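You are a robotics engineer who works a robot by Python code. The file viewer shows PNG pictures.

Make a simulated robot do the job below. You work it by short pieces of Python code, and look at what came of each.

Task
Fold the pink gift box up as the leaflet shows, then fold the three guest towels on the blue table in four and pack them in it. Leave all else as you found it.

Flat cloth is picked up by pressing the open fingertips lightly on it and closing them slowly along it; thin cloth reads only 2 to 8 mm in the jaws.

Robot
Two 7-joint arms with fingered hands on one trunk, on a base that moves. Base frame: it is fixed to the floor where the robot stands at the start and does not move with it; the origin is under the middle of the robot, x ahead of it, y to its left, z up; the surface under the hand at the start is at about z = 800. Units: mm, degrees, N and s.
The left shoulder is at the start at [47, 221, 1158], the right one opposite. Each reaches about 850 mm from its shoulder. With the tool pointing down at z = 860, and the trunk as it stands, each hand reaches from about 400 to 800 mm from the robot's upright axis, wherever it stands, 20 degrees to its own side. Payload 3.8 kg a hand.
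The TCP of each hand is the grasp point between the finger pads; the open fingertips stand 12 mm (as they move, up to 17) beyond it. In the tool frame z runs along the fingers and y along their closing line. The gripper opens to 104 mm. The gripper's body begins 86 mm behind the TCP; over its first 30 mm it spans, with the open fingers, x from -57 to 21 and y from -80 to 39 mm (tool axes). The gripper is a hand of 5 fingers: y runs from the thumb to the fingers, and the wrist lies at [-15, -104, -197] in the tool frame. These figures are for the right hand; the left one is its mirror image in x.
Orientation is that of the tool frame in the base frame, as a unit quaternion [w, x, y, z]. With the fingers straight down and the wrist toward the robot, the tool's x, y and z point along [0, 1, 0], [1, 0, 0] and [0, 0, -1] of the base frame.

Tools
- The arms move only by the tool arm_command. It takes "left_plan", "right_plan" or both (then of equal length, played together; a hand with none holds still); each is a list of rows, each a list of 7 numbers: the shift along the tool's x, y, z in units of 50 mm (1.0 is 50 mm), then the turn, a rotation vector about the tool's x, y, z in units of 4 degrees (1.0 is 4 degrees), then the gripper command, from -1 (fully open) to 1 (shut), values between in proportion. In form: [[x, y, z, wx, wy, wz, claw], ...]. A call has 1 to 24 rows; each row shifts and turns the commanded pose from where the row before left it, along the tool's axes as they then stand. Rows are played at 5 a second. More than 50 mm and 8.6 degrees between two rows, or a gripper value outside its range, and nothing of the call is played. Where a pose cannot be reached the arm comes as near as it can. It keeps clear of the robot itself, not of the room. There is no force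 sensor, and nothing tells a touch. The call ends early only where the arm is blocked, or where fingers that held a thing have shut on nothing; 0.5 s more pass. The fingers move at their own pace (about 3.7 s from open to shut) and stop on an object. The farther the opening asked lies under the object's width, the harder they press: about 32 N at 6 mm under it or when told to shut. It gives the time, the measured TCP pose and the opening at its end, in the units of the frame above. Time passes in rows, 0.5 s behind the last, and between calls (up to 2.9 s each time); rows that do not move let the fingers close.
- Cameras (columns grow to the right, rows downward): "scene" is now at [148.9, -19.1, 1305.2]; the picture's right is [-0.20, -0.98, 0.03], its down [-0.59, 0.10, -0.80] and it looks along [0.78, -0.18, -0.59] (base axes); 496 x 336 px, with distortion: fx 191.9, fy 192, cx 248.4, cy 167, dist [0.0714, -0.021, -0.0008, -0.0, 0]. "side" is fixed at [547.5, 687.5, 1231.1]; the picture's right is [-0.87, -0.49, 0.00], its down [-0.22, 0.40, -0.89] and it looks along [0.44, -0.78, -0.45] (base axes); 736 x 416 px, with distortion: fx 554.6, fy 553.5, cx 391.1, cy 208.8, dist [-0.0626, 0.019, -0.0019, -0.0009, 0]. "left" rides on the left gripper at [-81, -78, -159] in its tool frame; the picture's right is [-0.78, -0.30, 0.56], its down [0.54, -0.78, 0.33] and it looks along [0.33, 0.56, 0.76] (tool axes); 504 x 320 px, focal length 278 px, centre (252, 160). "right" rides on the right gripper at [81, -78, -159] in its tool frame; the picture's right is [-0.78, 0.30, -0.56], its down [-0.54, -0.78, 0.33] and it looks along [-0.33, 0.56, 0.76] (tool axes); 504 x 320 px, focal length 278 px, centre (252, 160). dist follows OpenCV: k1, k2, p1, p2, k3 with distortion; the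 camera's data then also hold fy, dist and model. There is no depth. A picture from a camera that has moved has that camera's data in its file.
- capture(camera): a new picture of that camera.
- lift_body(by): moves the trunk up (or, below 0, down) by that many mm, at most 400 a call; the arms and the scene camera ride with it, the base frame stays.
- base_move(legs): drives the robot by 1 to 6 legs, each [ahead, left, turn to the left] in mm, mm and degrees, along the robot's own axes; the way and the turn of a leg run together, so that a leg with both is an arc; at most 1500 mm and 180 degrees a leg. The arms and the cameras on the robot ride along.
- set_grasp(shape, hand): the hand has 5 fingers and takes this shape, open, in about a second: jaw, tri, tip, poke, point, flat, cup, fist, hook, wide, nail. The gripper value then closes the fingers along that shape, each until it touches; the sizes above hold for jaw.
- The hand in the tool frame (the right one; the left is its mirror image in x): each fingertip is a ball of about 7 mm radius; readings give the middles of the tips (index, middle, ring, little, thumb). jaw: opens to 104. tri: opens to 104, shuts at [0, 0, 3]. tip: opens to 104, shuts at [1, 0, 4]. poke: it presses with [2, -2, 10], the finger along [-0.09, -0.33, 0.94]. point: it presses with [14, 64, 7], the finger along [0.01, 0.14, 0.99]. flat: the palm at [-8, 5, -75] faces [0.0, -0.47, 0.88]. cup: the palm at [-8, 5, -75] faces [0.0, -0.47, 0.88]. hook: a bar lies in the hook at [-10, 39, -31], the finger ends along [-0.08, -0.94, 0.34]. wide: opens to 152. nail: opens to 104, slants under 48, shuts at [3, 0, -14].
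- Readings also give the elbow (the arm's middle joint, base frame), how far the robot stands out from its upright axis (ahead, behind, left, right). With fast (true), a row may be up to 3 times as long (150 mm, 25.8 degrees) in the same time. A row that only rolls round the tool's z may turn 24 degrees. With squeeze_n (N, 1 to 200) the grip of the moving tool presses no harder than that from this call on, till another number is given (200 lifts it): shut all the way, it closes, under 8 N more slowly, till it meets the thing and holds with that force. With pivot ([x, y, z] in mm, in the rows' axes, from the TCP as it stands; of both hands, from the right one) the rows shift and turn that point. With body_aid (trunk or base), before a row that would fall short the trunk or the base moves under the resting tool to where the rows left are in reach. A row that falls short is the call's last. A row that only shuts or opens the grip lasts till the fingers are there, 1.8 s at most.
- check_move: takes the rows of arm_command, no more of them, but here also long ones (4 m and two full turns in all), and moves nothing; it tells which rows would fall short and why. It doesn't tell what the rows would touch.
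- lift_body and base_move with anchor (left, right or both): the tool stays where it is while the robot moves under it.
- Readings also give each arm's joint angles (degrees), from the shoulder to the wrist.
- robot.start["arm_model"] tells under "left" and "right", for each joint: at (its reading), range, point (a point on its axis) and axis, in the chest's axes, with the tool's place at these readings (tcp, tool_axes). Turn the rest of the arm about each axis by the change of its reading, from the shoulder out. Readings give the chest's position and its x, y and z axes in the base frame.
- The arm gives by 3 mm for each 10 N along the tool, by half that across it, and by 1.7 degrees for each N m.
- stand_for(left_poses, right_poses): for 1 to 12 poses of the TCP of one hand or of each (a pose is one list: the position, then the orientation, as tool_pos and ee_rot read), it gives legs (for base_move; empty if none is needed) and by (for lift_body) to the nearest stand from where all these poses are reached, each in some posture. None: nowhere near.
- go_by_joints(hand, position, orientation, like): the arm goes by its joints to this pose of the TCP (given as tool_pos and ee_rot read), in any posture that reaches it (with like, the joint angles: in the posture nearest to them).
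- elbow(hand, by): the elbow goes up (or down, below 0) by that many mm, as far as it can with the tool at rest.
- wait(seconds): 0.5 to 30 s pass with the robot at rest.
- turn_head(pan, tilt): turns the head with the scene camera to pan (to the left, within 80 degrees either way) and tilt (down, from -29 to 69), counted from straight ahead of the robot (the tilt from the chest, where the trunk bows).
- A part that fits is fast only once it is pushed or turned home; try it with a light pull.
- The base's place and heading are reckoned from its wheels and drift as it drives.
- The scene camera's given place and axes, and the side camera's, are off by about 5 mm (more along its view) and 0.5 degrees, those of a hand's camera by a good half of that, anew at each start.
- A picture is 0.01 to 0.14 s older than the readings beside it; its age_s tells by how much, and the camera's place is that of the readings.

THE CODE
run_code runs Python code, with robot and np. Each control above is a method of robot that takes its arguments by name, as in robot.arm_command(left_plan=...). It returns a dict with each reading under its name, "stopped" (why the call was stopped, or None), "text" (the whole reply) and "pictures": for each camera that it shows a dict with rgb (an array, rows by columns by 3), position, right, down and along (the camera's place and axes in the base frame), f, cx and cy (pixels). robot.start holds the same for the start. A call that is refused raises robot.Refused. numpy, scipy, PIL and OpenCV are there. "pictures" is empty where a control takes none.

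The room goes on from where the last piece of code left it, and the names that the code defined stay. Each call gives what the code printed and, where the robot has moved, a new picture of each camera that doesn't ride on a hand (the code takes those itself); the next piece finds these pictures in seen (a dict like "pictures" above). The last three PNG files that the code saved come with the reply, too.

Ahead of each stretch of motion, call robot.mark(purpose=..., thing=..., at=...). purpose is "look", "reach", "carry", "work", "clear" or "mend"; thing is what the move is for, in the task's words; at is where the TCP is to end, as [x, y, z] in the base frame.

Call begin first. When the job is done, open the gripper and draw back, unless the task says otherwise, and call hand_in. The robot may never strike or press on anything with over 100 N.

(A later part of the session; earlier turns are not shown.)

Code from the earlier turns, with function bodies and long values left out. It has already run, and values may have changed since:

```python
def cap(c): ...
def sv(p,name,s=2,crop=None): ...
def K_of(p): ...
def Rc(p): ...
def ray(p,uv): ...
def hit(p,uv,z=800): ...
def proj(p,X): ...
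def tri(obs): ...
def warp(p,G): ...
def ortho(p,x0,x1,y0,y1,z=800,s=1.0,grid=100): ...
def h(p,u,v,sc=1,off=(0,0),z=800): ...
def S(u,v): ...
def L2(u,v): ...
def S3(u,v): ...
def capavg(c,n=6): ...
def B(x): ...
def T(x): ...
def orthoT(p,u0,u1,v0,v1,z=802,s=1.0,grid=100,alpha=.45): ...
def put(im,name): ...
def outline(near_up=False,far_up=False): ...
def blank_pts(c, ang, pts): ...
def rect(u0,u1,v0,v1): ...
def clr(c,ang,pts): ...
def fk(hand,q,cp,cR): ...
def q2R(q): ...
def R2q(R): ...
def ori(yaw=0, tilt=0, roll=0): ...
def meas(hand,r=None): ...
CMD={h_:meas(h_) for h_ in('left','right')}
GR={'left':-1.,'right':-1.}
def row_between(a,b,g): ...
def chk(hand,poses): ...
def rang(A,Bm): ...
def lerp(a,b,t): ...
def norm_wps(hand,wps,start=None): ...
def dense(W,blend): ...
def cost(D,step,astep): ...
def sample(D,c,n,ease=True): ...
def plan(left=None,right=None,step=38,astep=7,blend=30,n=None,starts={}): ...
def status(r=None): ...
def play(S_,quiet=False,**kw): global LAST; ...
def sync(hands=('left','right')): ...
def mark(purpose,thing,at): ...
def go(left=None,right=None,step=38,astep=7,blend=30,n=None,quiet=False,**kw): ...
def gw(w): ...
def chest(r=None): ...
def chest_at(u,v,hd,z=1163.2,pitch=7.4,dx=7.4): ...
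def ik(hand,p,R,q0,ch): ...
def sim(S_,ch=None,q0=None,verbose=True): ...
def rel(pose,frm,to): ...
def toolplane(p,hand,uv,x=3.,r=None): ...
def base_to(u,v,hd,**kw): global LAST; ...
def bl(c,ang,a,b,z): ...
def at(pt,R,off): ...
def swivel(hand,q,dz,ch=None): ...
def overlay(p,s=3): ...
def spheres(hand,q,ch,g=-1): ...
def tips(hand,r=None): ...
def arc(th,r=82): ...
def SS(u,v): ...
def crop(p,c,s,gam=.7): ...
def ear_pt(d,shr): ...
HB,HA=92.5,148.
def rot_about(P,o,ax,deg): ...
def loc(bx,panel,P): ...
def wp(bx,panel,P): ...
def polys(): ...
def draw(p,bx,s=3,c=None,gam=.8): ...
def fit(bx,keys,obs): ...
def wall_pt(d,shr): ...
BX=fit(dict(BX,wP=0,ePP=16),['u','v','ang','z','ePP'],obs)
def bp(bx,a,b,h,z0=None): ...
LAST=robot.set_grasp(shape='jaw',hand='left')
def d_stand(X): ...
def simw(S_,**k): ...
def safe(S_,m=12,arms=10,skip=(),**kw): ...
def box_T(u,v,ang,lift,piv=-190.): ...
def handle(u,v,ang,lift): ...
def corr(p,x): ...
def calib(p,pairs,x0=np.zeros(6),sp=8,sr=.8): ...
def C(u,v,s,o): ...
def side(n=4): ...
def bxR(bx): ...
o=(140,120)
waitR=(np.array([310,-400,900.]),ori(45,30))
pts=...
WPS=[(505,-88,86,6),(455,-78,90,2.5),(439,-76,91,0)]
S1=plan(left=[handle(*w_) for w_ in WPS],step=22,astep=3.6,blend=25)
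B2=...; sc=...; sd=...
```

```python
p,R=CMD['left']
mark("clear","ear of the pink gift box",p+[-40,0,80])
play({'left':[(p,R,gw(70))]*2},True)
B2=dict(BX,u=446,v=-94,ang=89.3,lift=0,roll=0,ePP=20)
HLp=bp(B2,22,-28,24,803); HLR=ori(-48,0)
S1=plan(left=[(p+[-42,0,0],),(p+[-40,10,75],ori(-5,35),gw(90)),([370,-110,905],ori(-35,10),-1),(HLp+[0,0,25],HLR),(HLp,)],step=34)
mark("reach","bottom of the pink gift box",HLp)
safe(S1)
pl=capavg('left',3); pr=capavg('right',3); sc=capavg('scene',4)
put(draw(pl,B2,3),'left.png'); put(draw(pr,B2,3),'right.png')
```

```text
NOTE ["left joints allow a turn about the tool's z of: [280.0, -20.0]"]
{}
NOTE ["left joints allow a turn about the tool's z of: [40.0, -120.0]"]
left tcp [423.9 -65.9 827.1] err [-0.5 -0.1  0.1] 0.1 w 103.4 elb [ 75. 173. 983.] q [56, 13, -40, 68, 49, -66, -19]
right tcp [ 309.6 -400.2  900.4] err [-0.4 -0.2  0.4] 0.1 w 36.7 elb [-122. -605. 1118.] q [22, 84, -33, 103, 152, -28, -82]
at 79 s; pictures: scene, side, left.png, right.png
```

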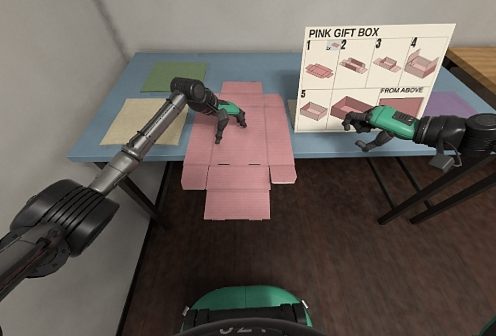

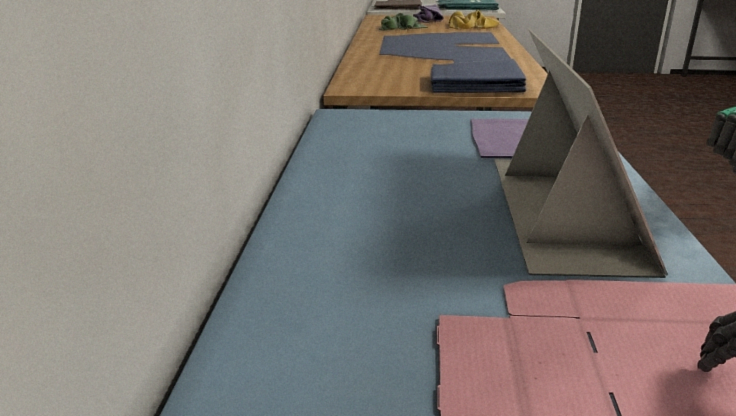

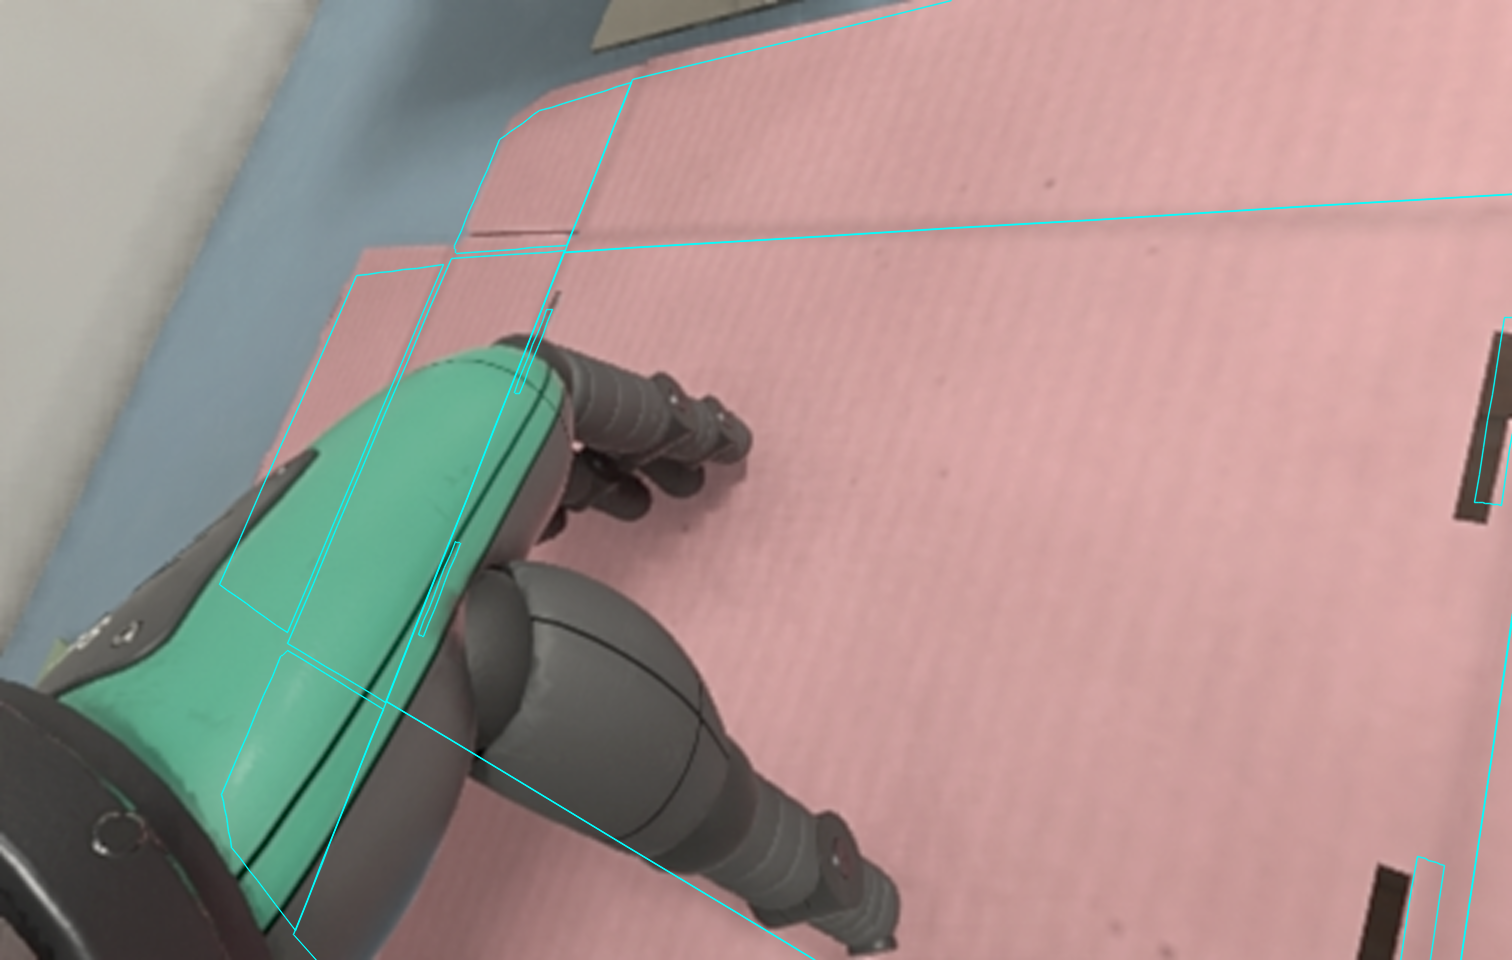

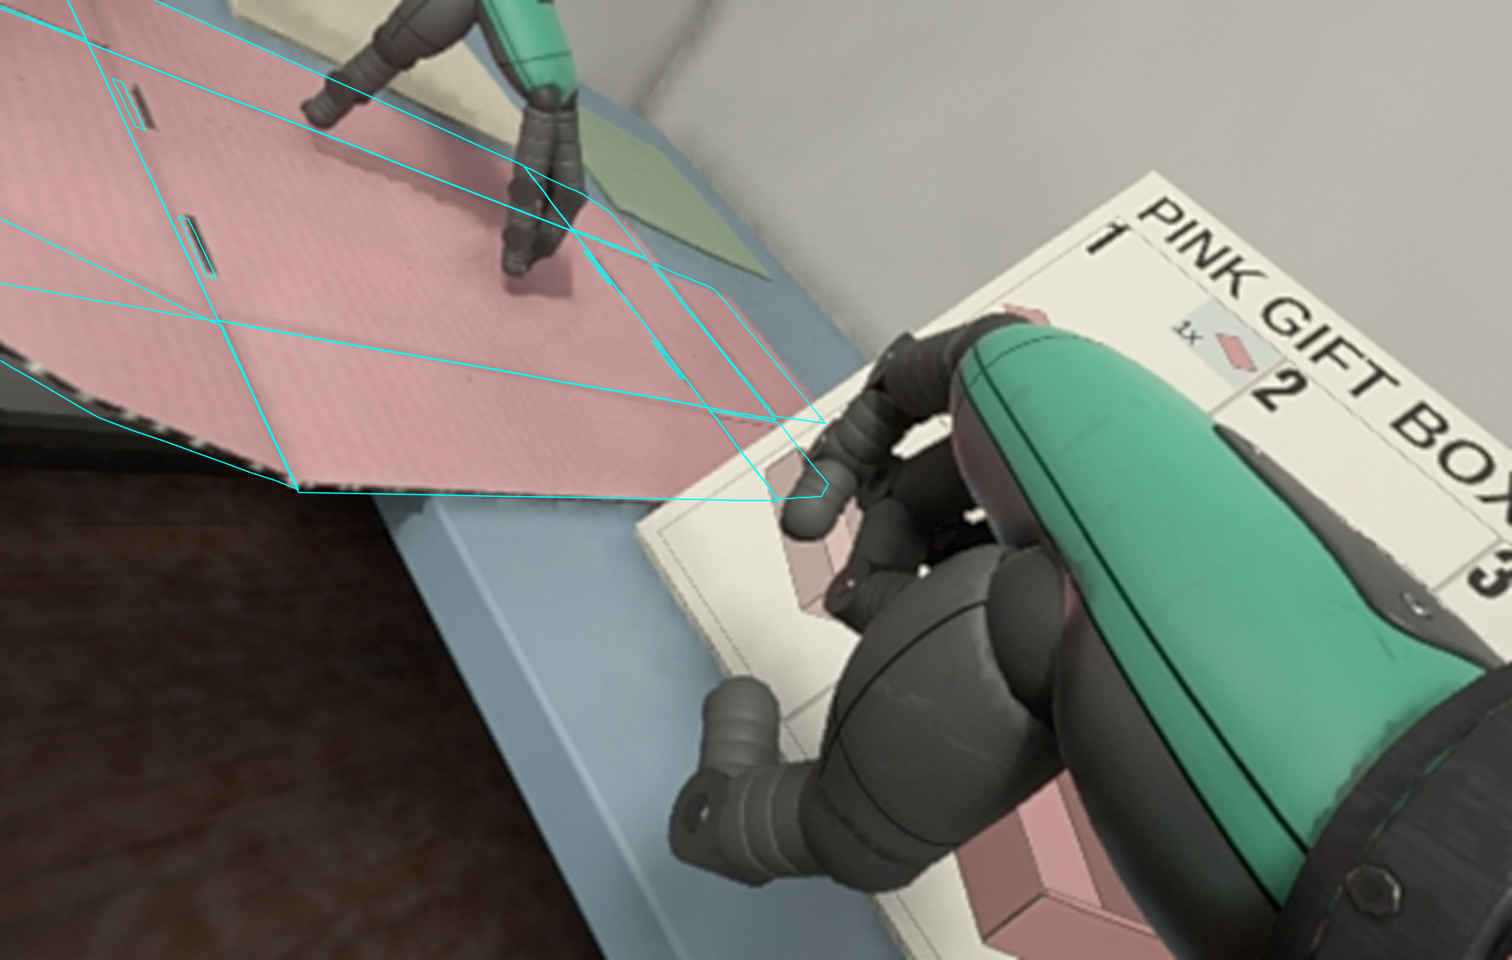

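```python
obsL=[(pl,'b',(141,30.5),S3(1454,518)),(pl,'b',(141,66.5),S3(1495,331)),(pl,'b',(141,-30.5),S3(1379,864)),(pl,'b',(-148,94.5),S3(578,232)),(pl,'wP',(-148,175),S3(648,60)),(pl,'iM',(-321,86),S3(363,248)),(pl,'b',(-142.7,66.5),S3(558,293))]
obsR=[(pr,'b',(142.7,66.5),S3(213,273)),(pr,'b',(142.7,30.5),S3(190,217)),(pr,'b',(142.7,-30.5),S3(151,127)),(pr,'b',(142.7,-66.5),S3(135,87)),(pr,'wP',(148,175),S3(296,479)),(pr,'b',(-148,94.5),S3(720,414))]
BL=fit(B2,['u','v','ang','z'],obsL); BR=fit(B2,['u','v','ang','z'],obsR)
for uv in((432,500),(560,750),(680,950)): print('table edge (right cam)',T(hit(pr,[S3(*uv)],801)).round())
print('stand corner',T(hit(pr,[S3(637,527)],803)).round(),T(hit(pl,[S3(592,50)],806)).round())
BX=dict(B2,u=(BL['u']+BR['u'])/2,v=(BL['v']+BR['v'])/2,ang=(BL['ang']+BR['ang'])/2,z=803.5)
TN=np.array([1,-26,-14.5])
def wall_arc(bx,sb,a,r,ths,R,off,z0,gap=9.0):
    out=[]
    for t in ths:
        c,s=np.cos(np.radians(t)),np.sin(np.radians(t))
        out.append(at(bp(bx,a,sb*(HB+r*c+gap*s),1.5+r*s-gap*c,z0),R if not callable(R) else R(t),off))
    return out
for yw,tl in((60,35),(50,35),(70,35)):
    Wr=wall_arc(BR,1,130,66,[-10,0,15,30,45,60,75,90,105,119],ori(yw,tl),TN,800)
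    pre=(Wr[0][0]+[-12,-45,-2],Wr[0][1])
    S1=plan(right=[(pre[0]+[-5,-40,25],pre[1]),pre]+Wr,step=20,blend=8); print(yw,simw(S1)[1]); print(chk('right',plan(right=[pre]+Wr[::2])['right'][:24])[:120])
```

```text
{'u': 449.2, 'v': -96.6, 'ang': 87.0, 'z': 802.8} res px [0.4 1.  0.5 1.2 0.8 2.2 0.6]
{'u': 450.8, 'v': -94.6, 'ang': 87.6, 'z': 803.4} res px [1.3 0.8 0.9 1.6 1.7 1.9]
table edge (right cam) [ 346. -268.  801.]
table edge (right cam) [ 342. -375.  801.]
table edge (right cam) [ 344. -444.  801.]
stand corner [ 446. -287.  803.] [ 626. -291.  806.]
60 20 rows {'right ik': (0, 19, ''), 'right stand': (70, 9, 'fing'), 'right table': (46, 10, 'wrist'), 'right wall': (572, 19, 'fing'), 'arms': (59, 19, 'knuck/fing')}
   right [ 55.  50. -68.  99. 115. -17. -56.] elbow [   2. -524. 1027.]

every row is in reach
right fingertips at the last pose, as now bent (base frame): [[362.0, 35.0, 897.0], [371.0, -8.0, 
50 20 rows {'right ik': (0, 19, ''), 'right stand': (66, 10, 'fing'), 'right table': (49, 10, 'knuck'), 'right wall': (577, 19, 'fing'), 'arms': (62, 19, 'knuck/fing')}
   right [  83.   53. -105.  105.  129.    8.  -53.] elbow [  33. -532. 1102.]

every row is in reach
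right fingertips at the last pose, as now bent (base frame): [[369.0, 34.0, 897.0], [370.0, -11.0,
70 20 rows {'right ik': (0, 19, ''), 'right stand': (76, 9, 'fing'), 'right table': (38, 10, 'wrist'), 'right wall': (569, 19, 'fing'), 'arms': (55, 19, 'knuck/fing')}
   right [ 50.  45. -58.  93. 121. -34. -68.] elbow [   5. -506. 1004.]

every row is in reach
right fingertips at the last pose, as now bent (base frame): [[355.0, 35.0, 897.0], [371.0, -7.0,
at 79 s; pictures: scene, side
```

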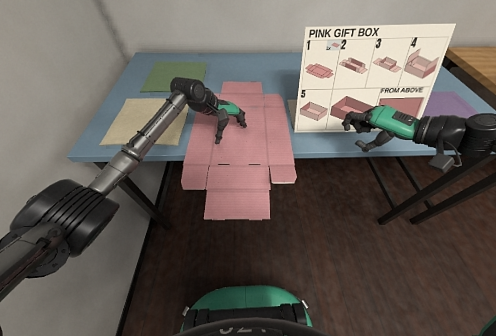

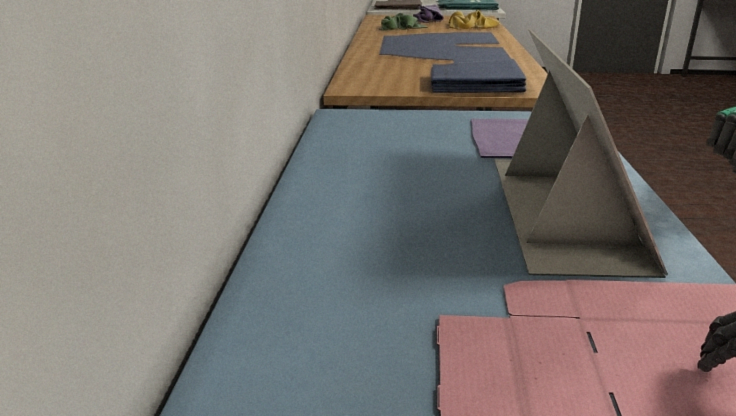

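```python
Rr=ori(60,40)
Wr=wall_arc(BR,1,131,66,[-3,8,20,35,50,65,80,95,108,119],Rr,TN,800)
pre=(Wr[0][0]+[-22,-58,0],Rr)
hold=np.r_[CMD['left'][0][:2],812.5]
mark("reach","right long wall of the pink gift box",Wr[0][0])
safe(plan(left=[(hold,)],right=[(pre[0]+[0,-25,20],Rr),pre,Wr[0]],step=24,blend=18))
print(tips('left'))
pr=capavg('right',3); put(draw(pr,BR,2.5),'right.png'); sv(capavg('scene',3),'scene.png',6,(170,90,400,240))
```

```text
{}
NOTE ["left joints allow a turn about the tool's z of: [40.0, -110.0]", "right joints allow a turn about the tool's z of: [60.0, -130.0]"]
left tcp [424.9 -65.7 817.6] err [0.5 0.  5.1] 1.1 w 103.5 elb [ 72. 173. 978.] q [55, 13, -40, 68, 48, -64, -20]
right tcp [ 327.5 -221.9  795.8] err [-1.2  0.2  1.1] 0.3 w 36.7 elb [ -63. -514.  962.] q [27, 46, -38, 87, 132, -36, -91]
[[ 459.9 -113.7  815.5]
 [ 472.3 -102.2  815.8]
 [ 484.9  -92.2  818.2]
 [ 494.3  -79.1  837.1]
 [ 385.3  -21.9  813.9]]
at 82 s; pictures: scene, side, right.png, scene.png
```

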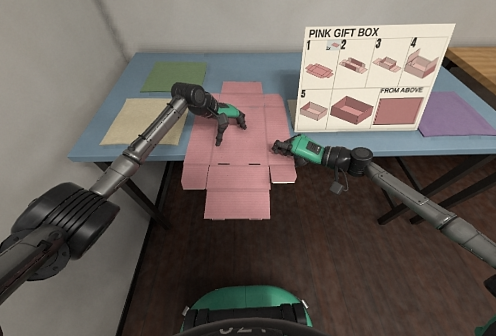

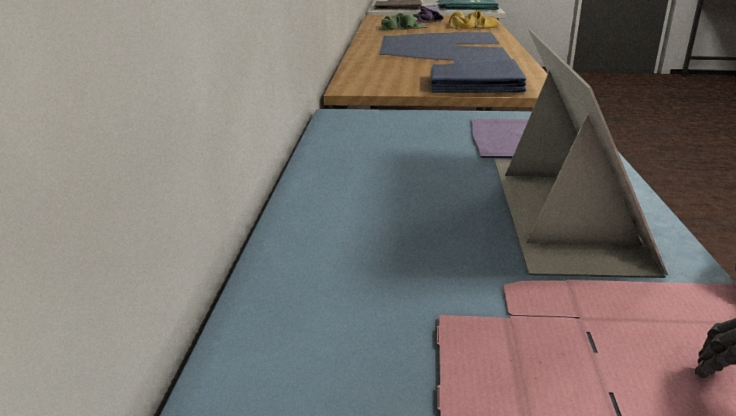

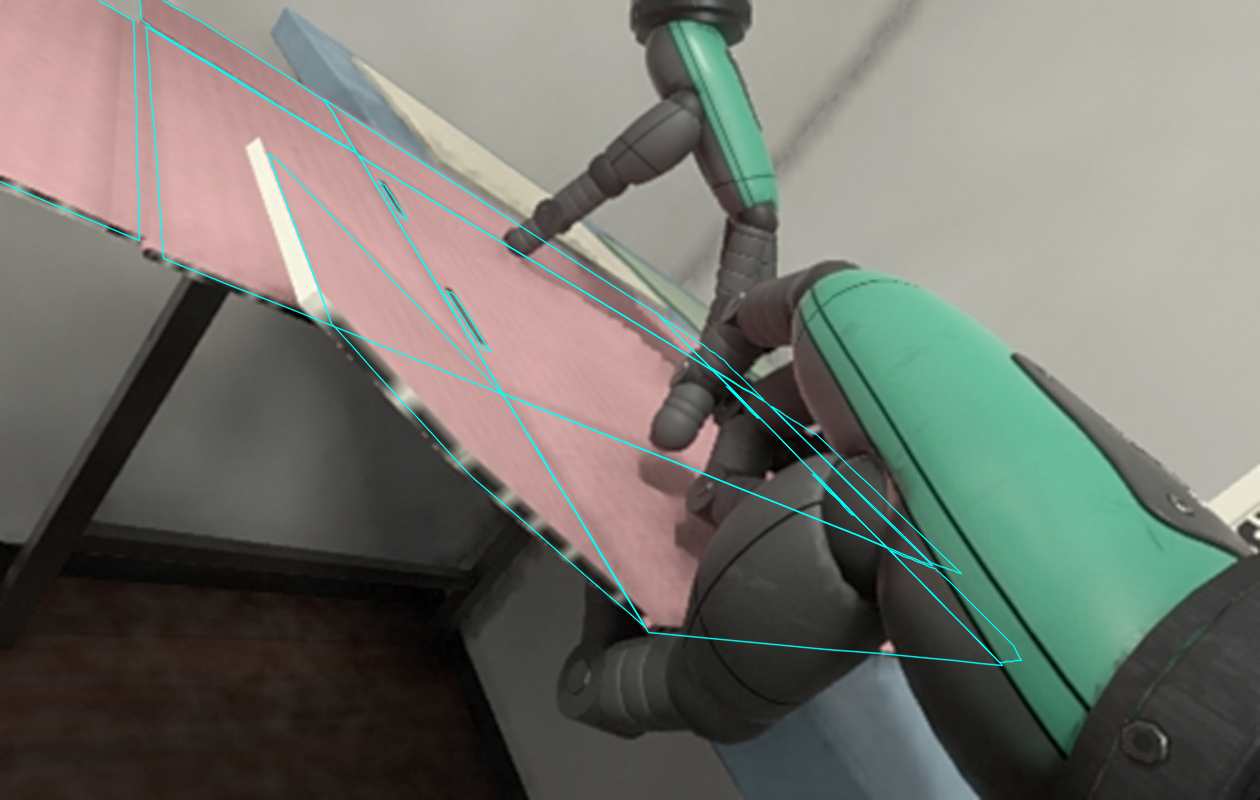

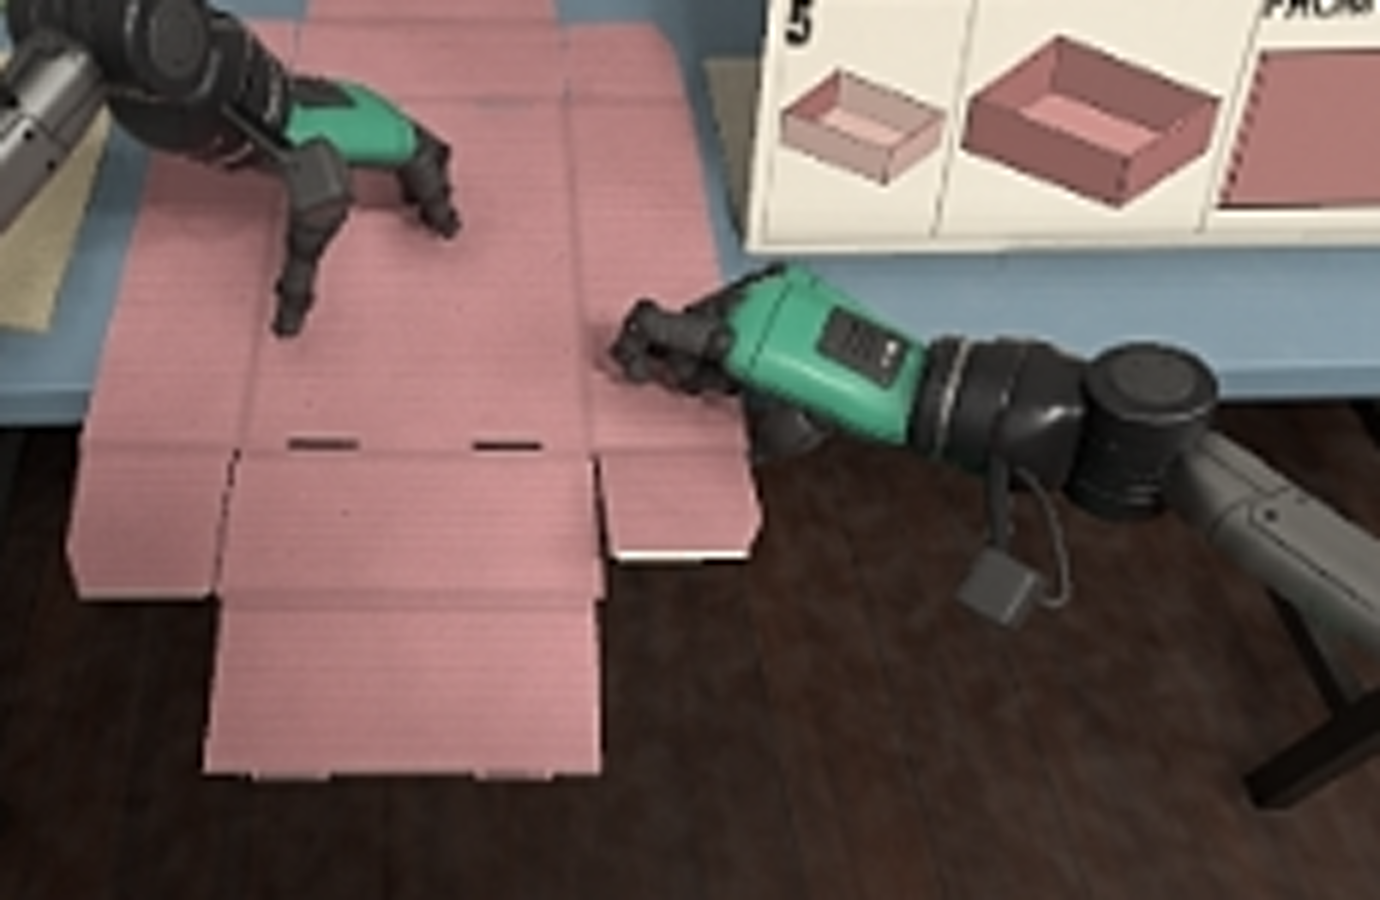

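```python
mark("work","right long wall of the pink gift box",Wr[-1][0])
safe(plan(right=Wr[1:],step=11,blend=5))
print(LAST['right_fingertips'])
BX['wP']=BR['wP']=119
pl=capavg('left',3); put(draw(pl,BX,2.5),'left.png'); sc=capavg('scene',3); put(draw(sc,BX,6,(150,70,350,240)),'scene.png'); put(draw(capavg('right',3),BR,2.5),'right.png')
```

```text
{}
NOTE ["right joints allow a turn about the tool's z of: [10.0, -160.0]"]
left tcp [425.7 -65.4 817.4] err [1.4 0.4 4.9] 1.1 w 103.2 elb [ 72. 173. 978.] q [55, 13, -40, 68, 48, -64, -19]
right tcp [ 330.7 -132.6  870.7] err [-1.8  0.   1.5] 0.2 w 36.1 elb [ -21. -515.  990.] q [42, 47, -54, 100, 116, -21, -64]
[[1.2, 26.0, -13.9], [-9.1, -3.8, -46.5], [-25.4, -7.1, -54.9], [-34.8, -8.3, -62.1], [0.9, -25.5, -14.7]]
at 85 s; pictures: scene, side, left.png, scene.png, right.png
```

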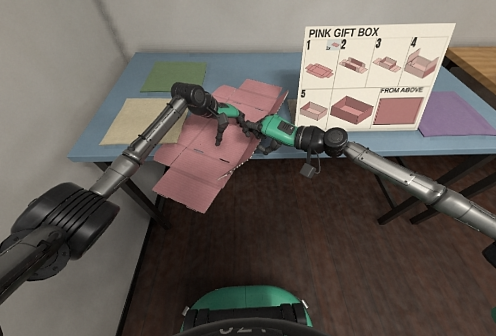

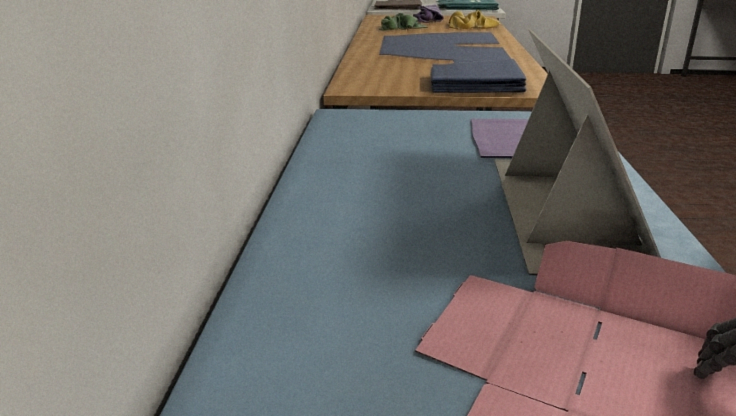

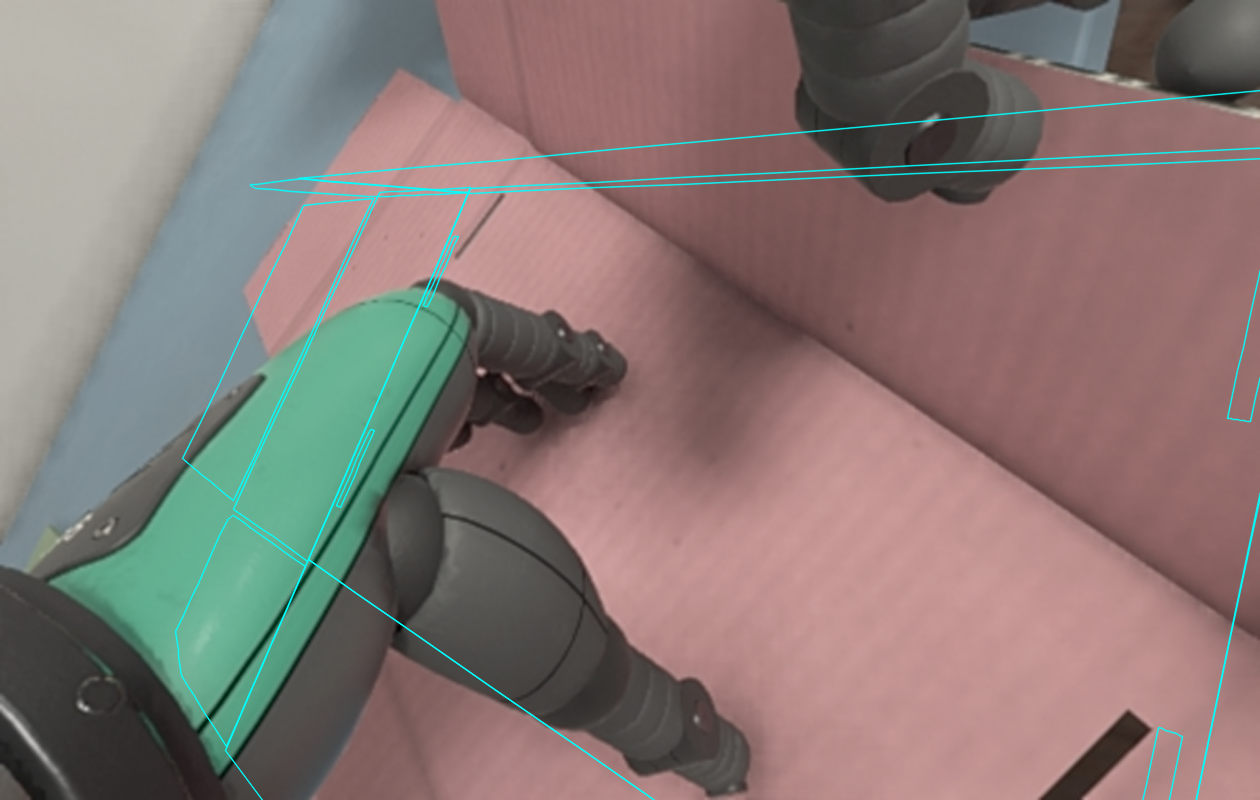

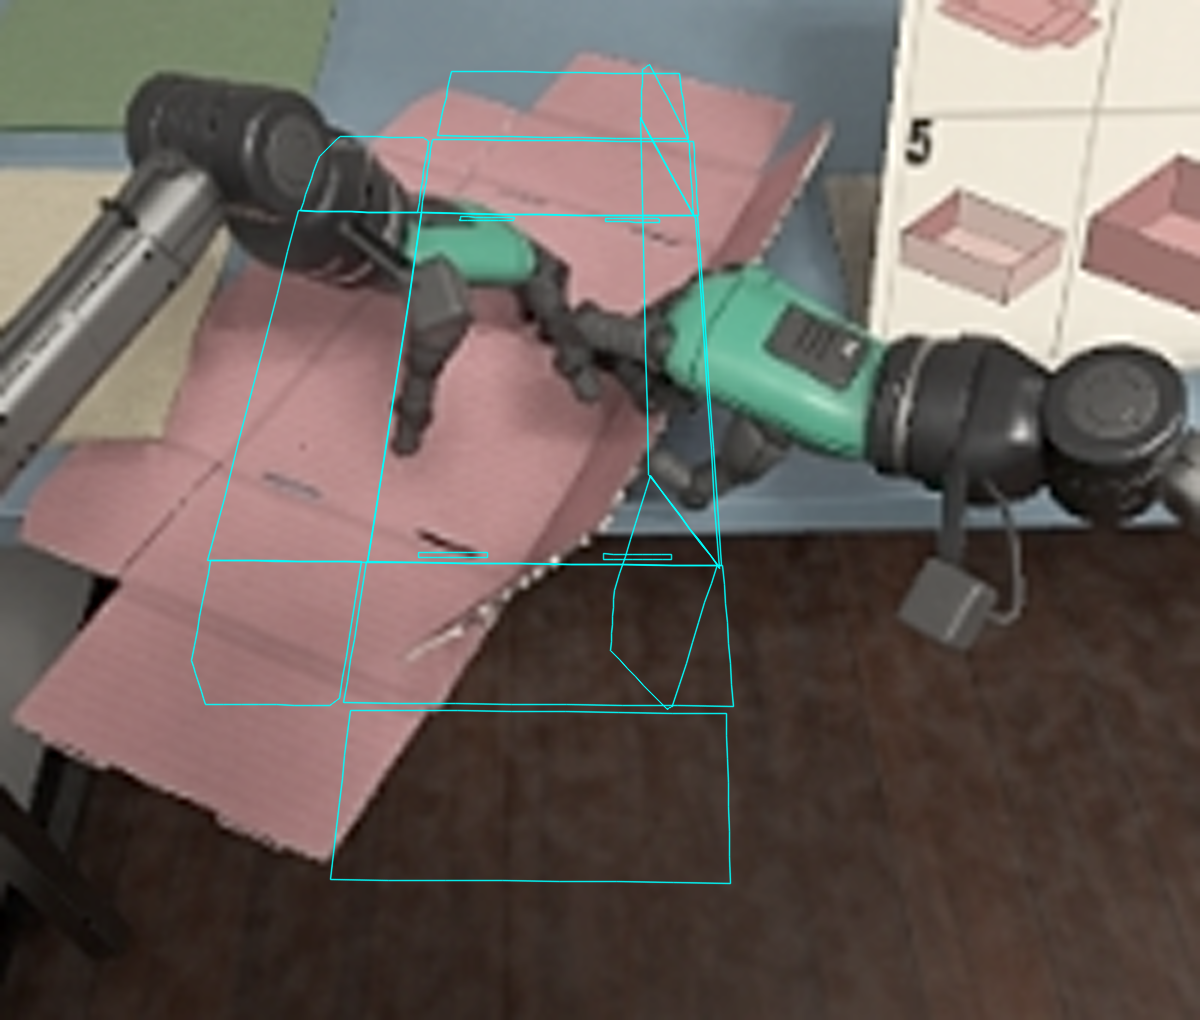

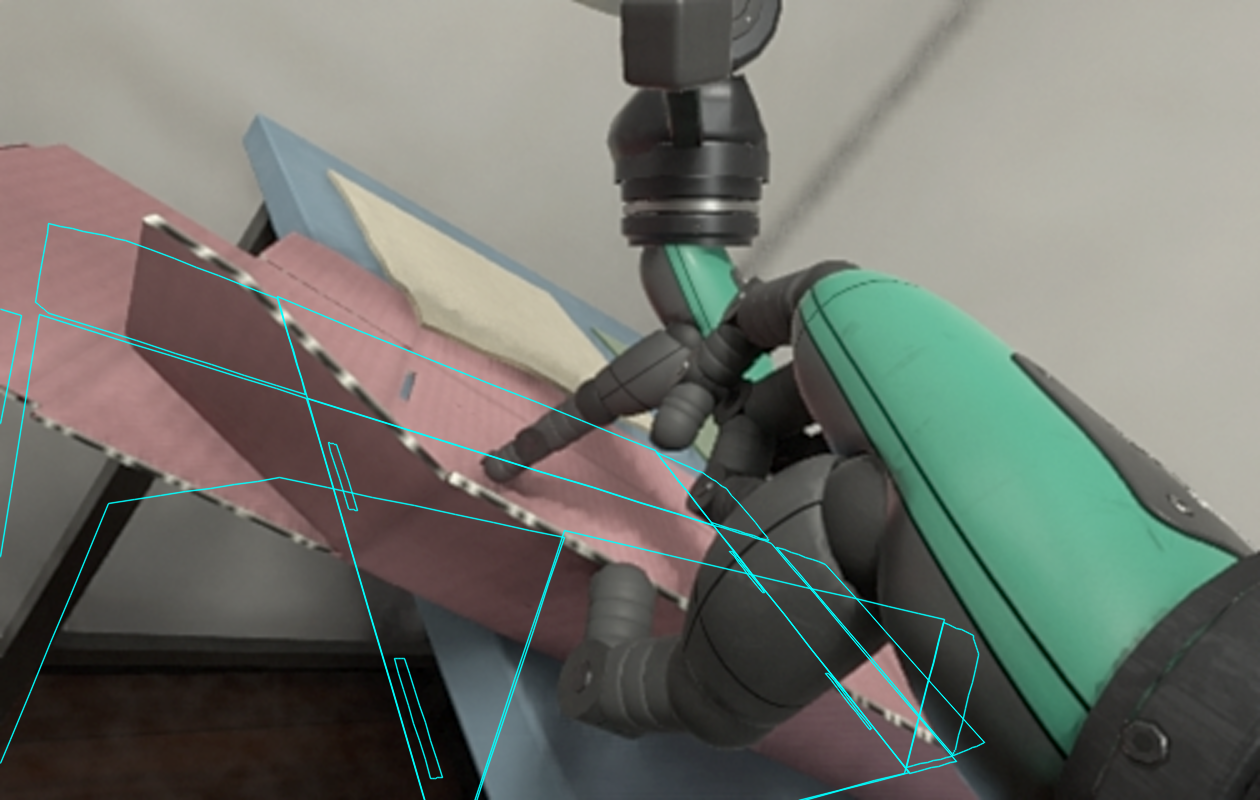

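```python
pr=capavg('right',3); pl=capavg('left',3); sc=capavg('scene',6)
def P25(u,v): return C(u,v,2.5,(0,0))
o=(150,70)
obs=[(sc,'iP',(321,-86),C(14,719,6,o)),(sc,'iP',(321,86),C(329,861,6,o)),(sc,'iM',(-321,86),C(794,105,6,o)),(sc,'iM',(-321,-86),C(581,53,6,o)),(sc,'b',(142.7,-66.5),C(265,477,6,o)),(sc,'b',(142.7,30.5),C(420,533,6,o)),(sc,'eMP',(234.5,-158),C(20,537,6,o)),(sc,'ePM',(-234.5,158),C(830,124,6,o))]
BS=fit(dict(BX,ang=62,wP=80),['u','v','ang','wP'],obs)
obs=[(pl,'b',(141,66.5),P25(1129,710)),(pl,'b',(144.5,66.5),P25(1151,729)),(pl,'b',(-142.7,66.5),P25(502,195)),(pl,'b',(-142.7,30.5),P25(456,258)),(pl,'iM',(-321,86),P25(401,69)),(pl,'iM',(-321,-86),P25(245,290))]
BL=fit(BS,['u','v','ang','z'],obs)
obs=[(pr,'wP',(148,175),P25(452,476)),(pr,'b',(142.7,-66.5),P25(411,372)),(pr,'b',(142.7,-30.5),P25(404,400)),(pr,'ePP',(234.5,158),P25(155,214)),(pr,'ePP',(234.5,99.5),P25(131,330))]
BR=fit(BL,['wP','ePP'],obs)
put(draw(sc,BR,6,(100,60,350,240)),'scene.png'); put(draw(pr,BR,2.5),'right.png');put(draw(pl,BR,2.5),'left.png')
```

```text
{'u': 468.1, 'v': -58.6, 'ang': 63.8, 'wP': 49.8} res px [0.4 0.4 0.3 0.3 0.5 0.4 0.9 0.8]
{'u': 470.7, 'v': -65.1, 'ang': 62.7, 'z': 803.3} res px [0.9 0.8 0.3 0.5 0.4 0.3]
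{'wP': 53.3, 'ePP': 21.3} res px [5.5 1.  1.7 2.4 2.5]
at 85 s; pictures: scene.png, right.png, left.png
```

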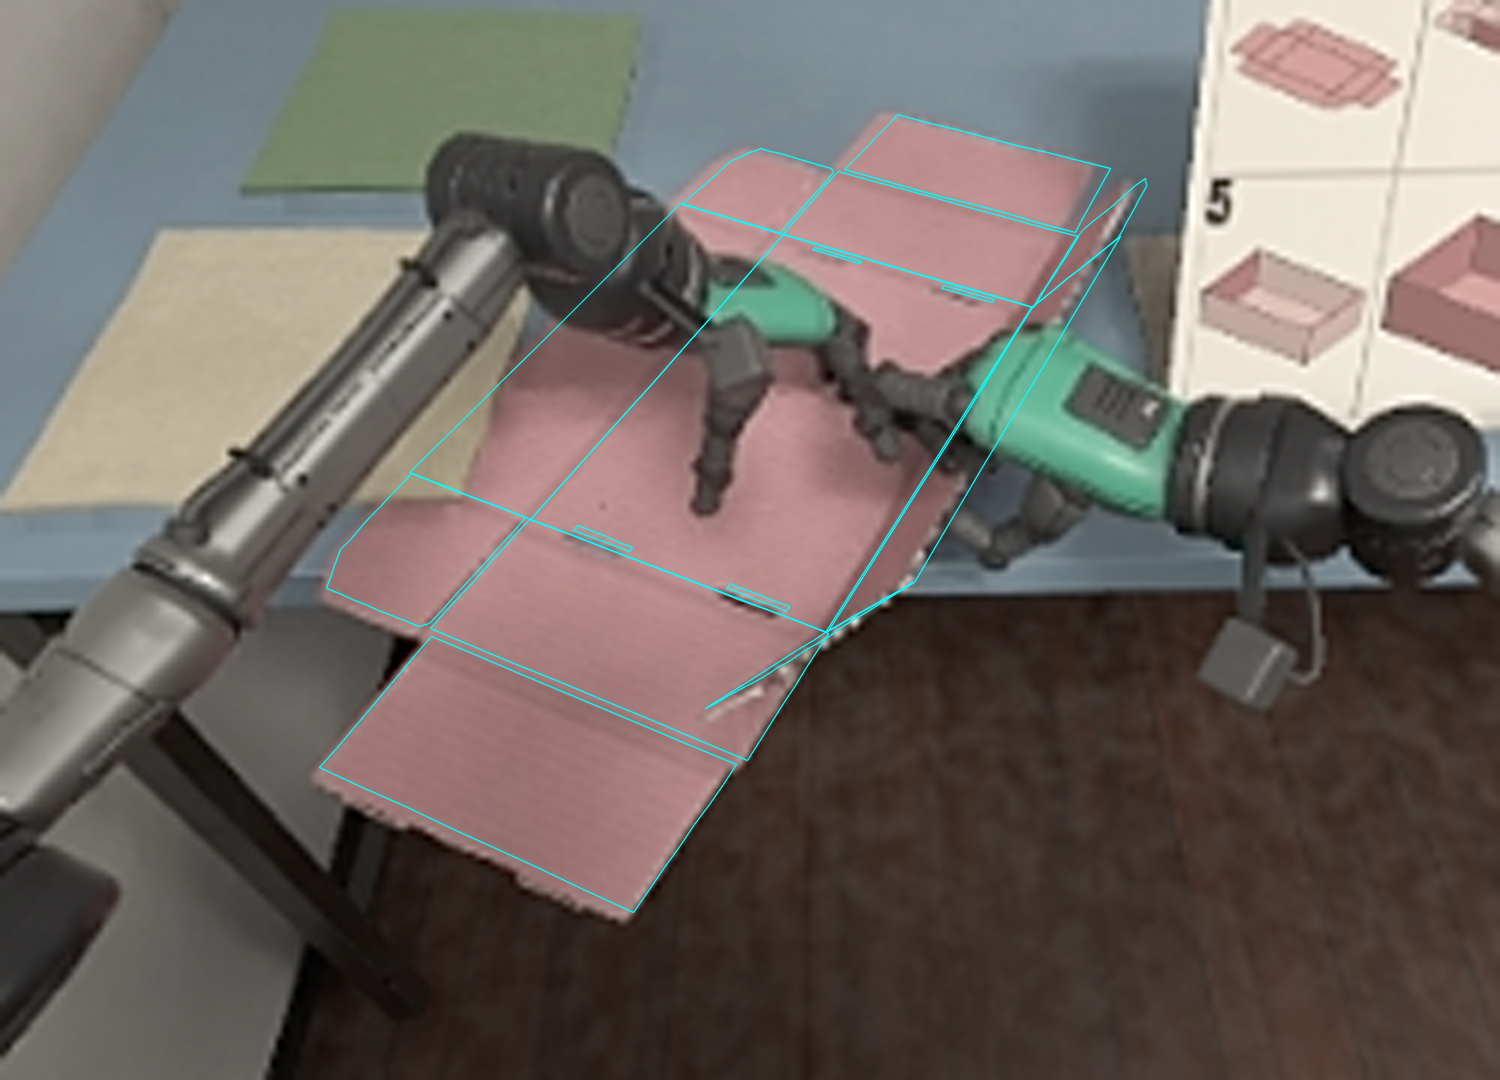

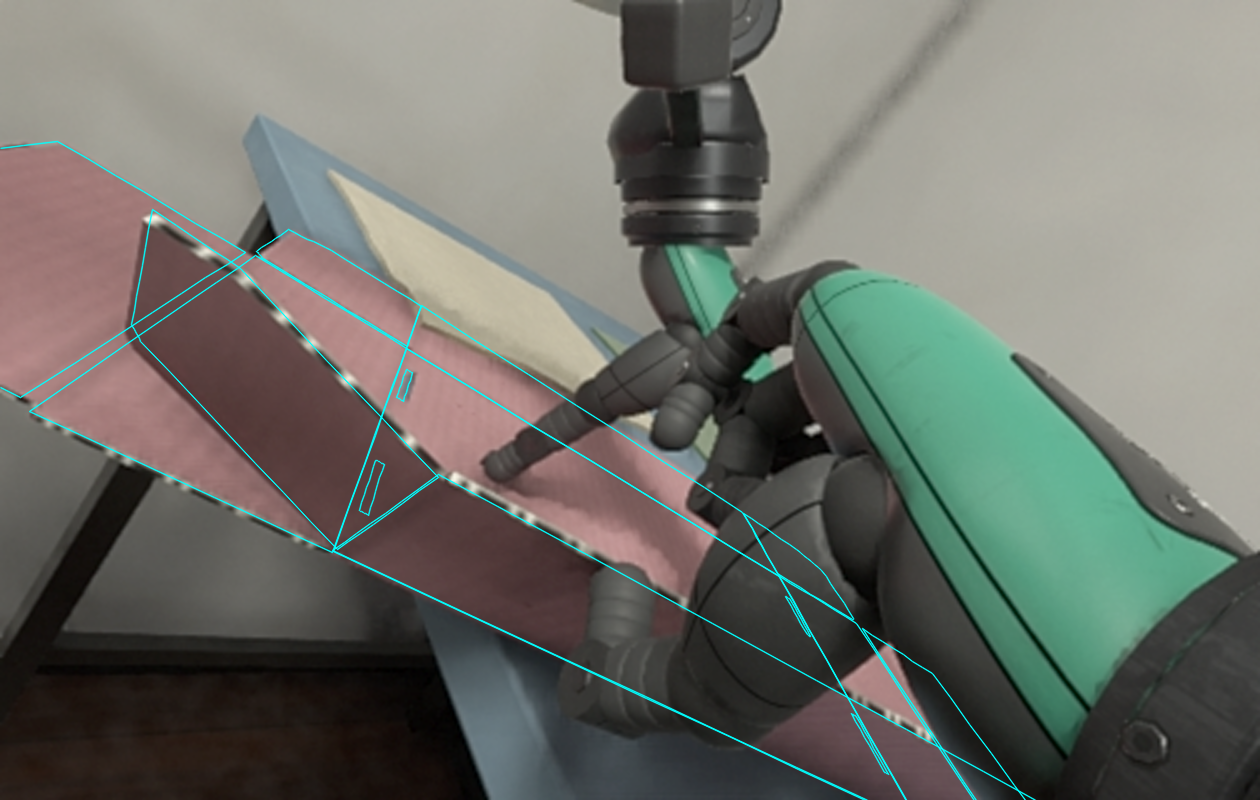

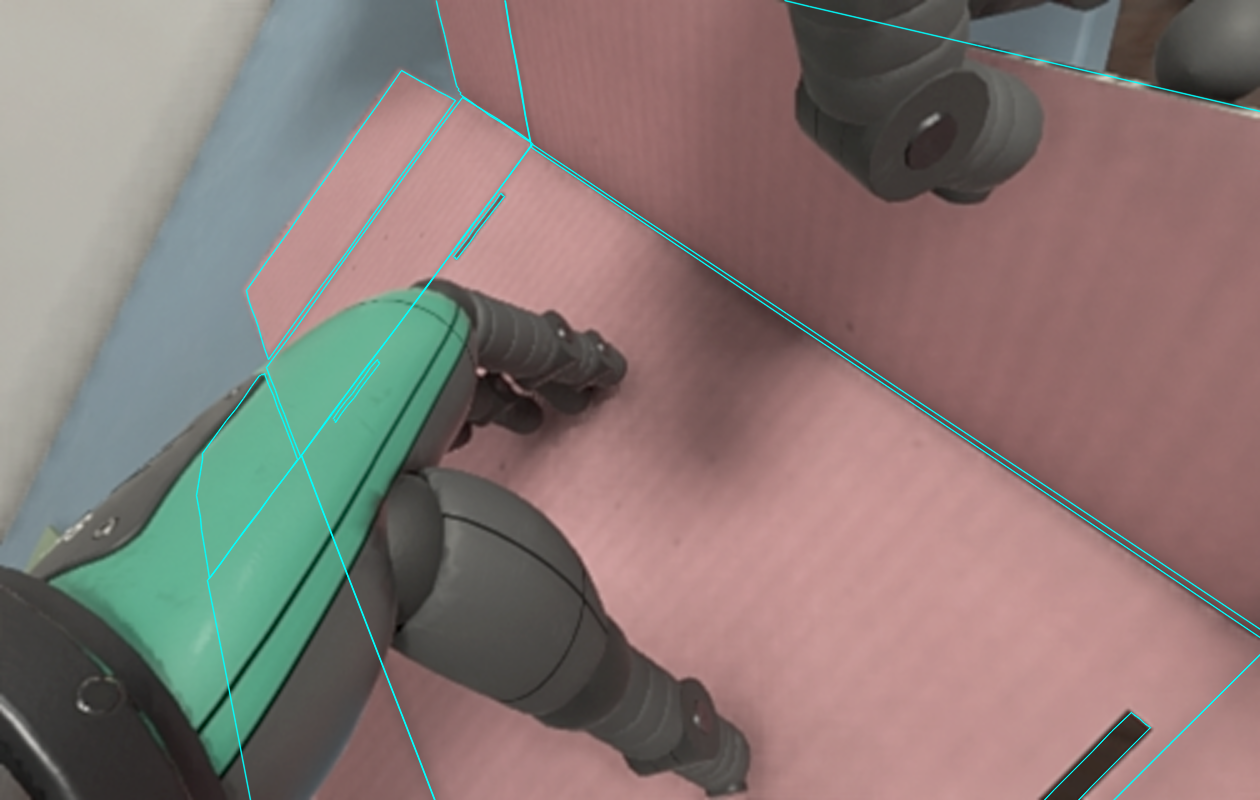

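```python
BX=dict(BR)
SH={'left':'jaw','right':'nail'}
def grasp(hand,shape):
    global LAST
    LAST=robot.set_grasp(shape=shape,hand=hand); SH[hand]=shape; GR[hand]=-1.
_sph=spheres
def spheres(hand,q,ch,g=-1):
    X,nm=_sph(hand,q,ch,g)
    if SH[hand] not in('flat',): return X,nm
    keep=[i for i,k in enumerate(nm) if k not in('fing','thumb')]; o=[list(X[i]) for i in keep]; nm=[nm[i] for i in keep]
    tp,tR,_,_=fk(hand,q,*ch); sx=1 if hand=='right' else -1; W=lambda x:tp+tR@(np.array(x,float)*[sx,1,1])
    for a,b,r,k in(((12,97,-24),(8,25,-78),9,'fing'),((-11,104,-18),(-10,25,-78),9,'fing'),((-32,95,-21),(-28,22,-80),9,'fing'),((-53,73,-33),(-44,15,-85),9,'fing'),((42,56,-47),(25,0,-70),9,'thumb'),((22,-5,-72),(8,-40,-105),18,'thumb')):
        for t in np.linspace(0,1,4): o.append(list(W(a)+(W(b)-W(a))*t)+[r]);nm.append(k)
    return np.array(o),nm
Gp=bp(BX,96,HB+60*np.cos(np.radians(46)),1.5+60*np.sin(np.radians(46)),800); GRr=ori(BX['ang'],44)
mark("mend","right long wall of the pink gift box",Gp)
grasp('right','jaw')
safe(plan(right=[(Gp,GRr,gw(45))],n=5),quiet=True)
play({'right':[(Gp,GRr,1.)]*2},squeeze_n=22); print(LAST['right_fingertips'])
pr=capavg('right',3); put(draw(pr,dict(BX,wP=46),2.5),'right.png')
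```

```text
{'arms': 39}
NOTE ["right joints allow a turn about the tool's z of: [60.0, -150.0]"]
NOTE ["right joints allow a turn about the tool's z of: [60.0, -150.0]"]
left tcp [425.8 -66.5 817.1] err [ 1.4 -0.8  4.6] 1.1 w 103.7 elb [ 73. 173. 978.] q [55, 13, -40, 68, 48, -64, -19]
right tcp [ 322.8 -141.4  846. ] err [-1.1 -1.1  1.3] 0.4 w 0.0 elb [ -46. -498.  955.] q [31, 42, -42, 95, 125, -30, -82]
[[5.4, -2.7, 3.5], [-10.2, -0.7, 1.9], [-26.6, -2.1, 0.0], [-42.2, 2.1, -11.3], [0.7, -14.4, 2.2]]
at 91 s; pictures: scene, side, right.png
```

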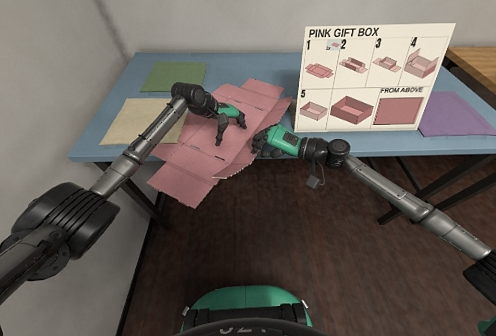

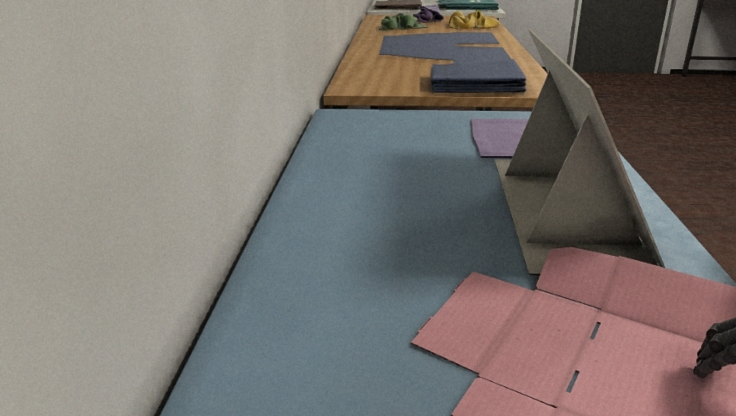

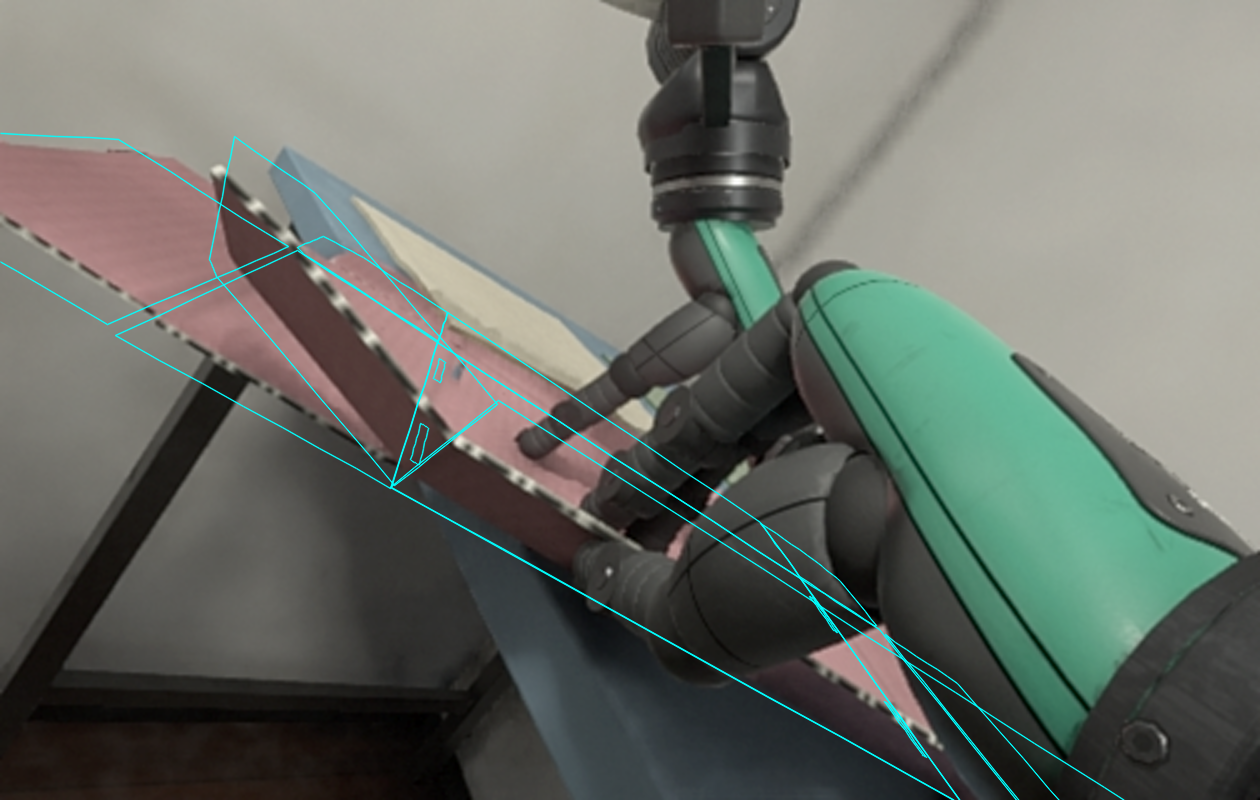

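```python
sc=capavg('scene',6); pl=capavg('left',3)
put(draw(sc,BX,6,(100,60,350,240)),'scene.png'); put(draw(pl,BX,2.5),'left.png')
```

```text
at 91 s; pictures: scene.png, left.png
```

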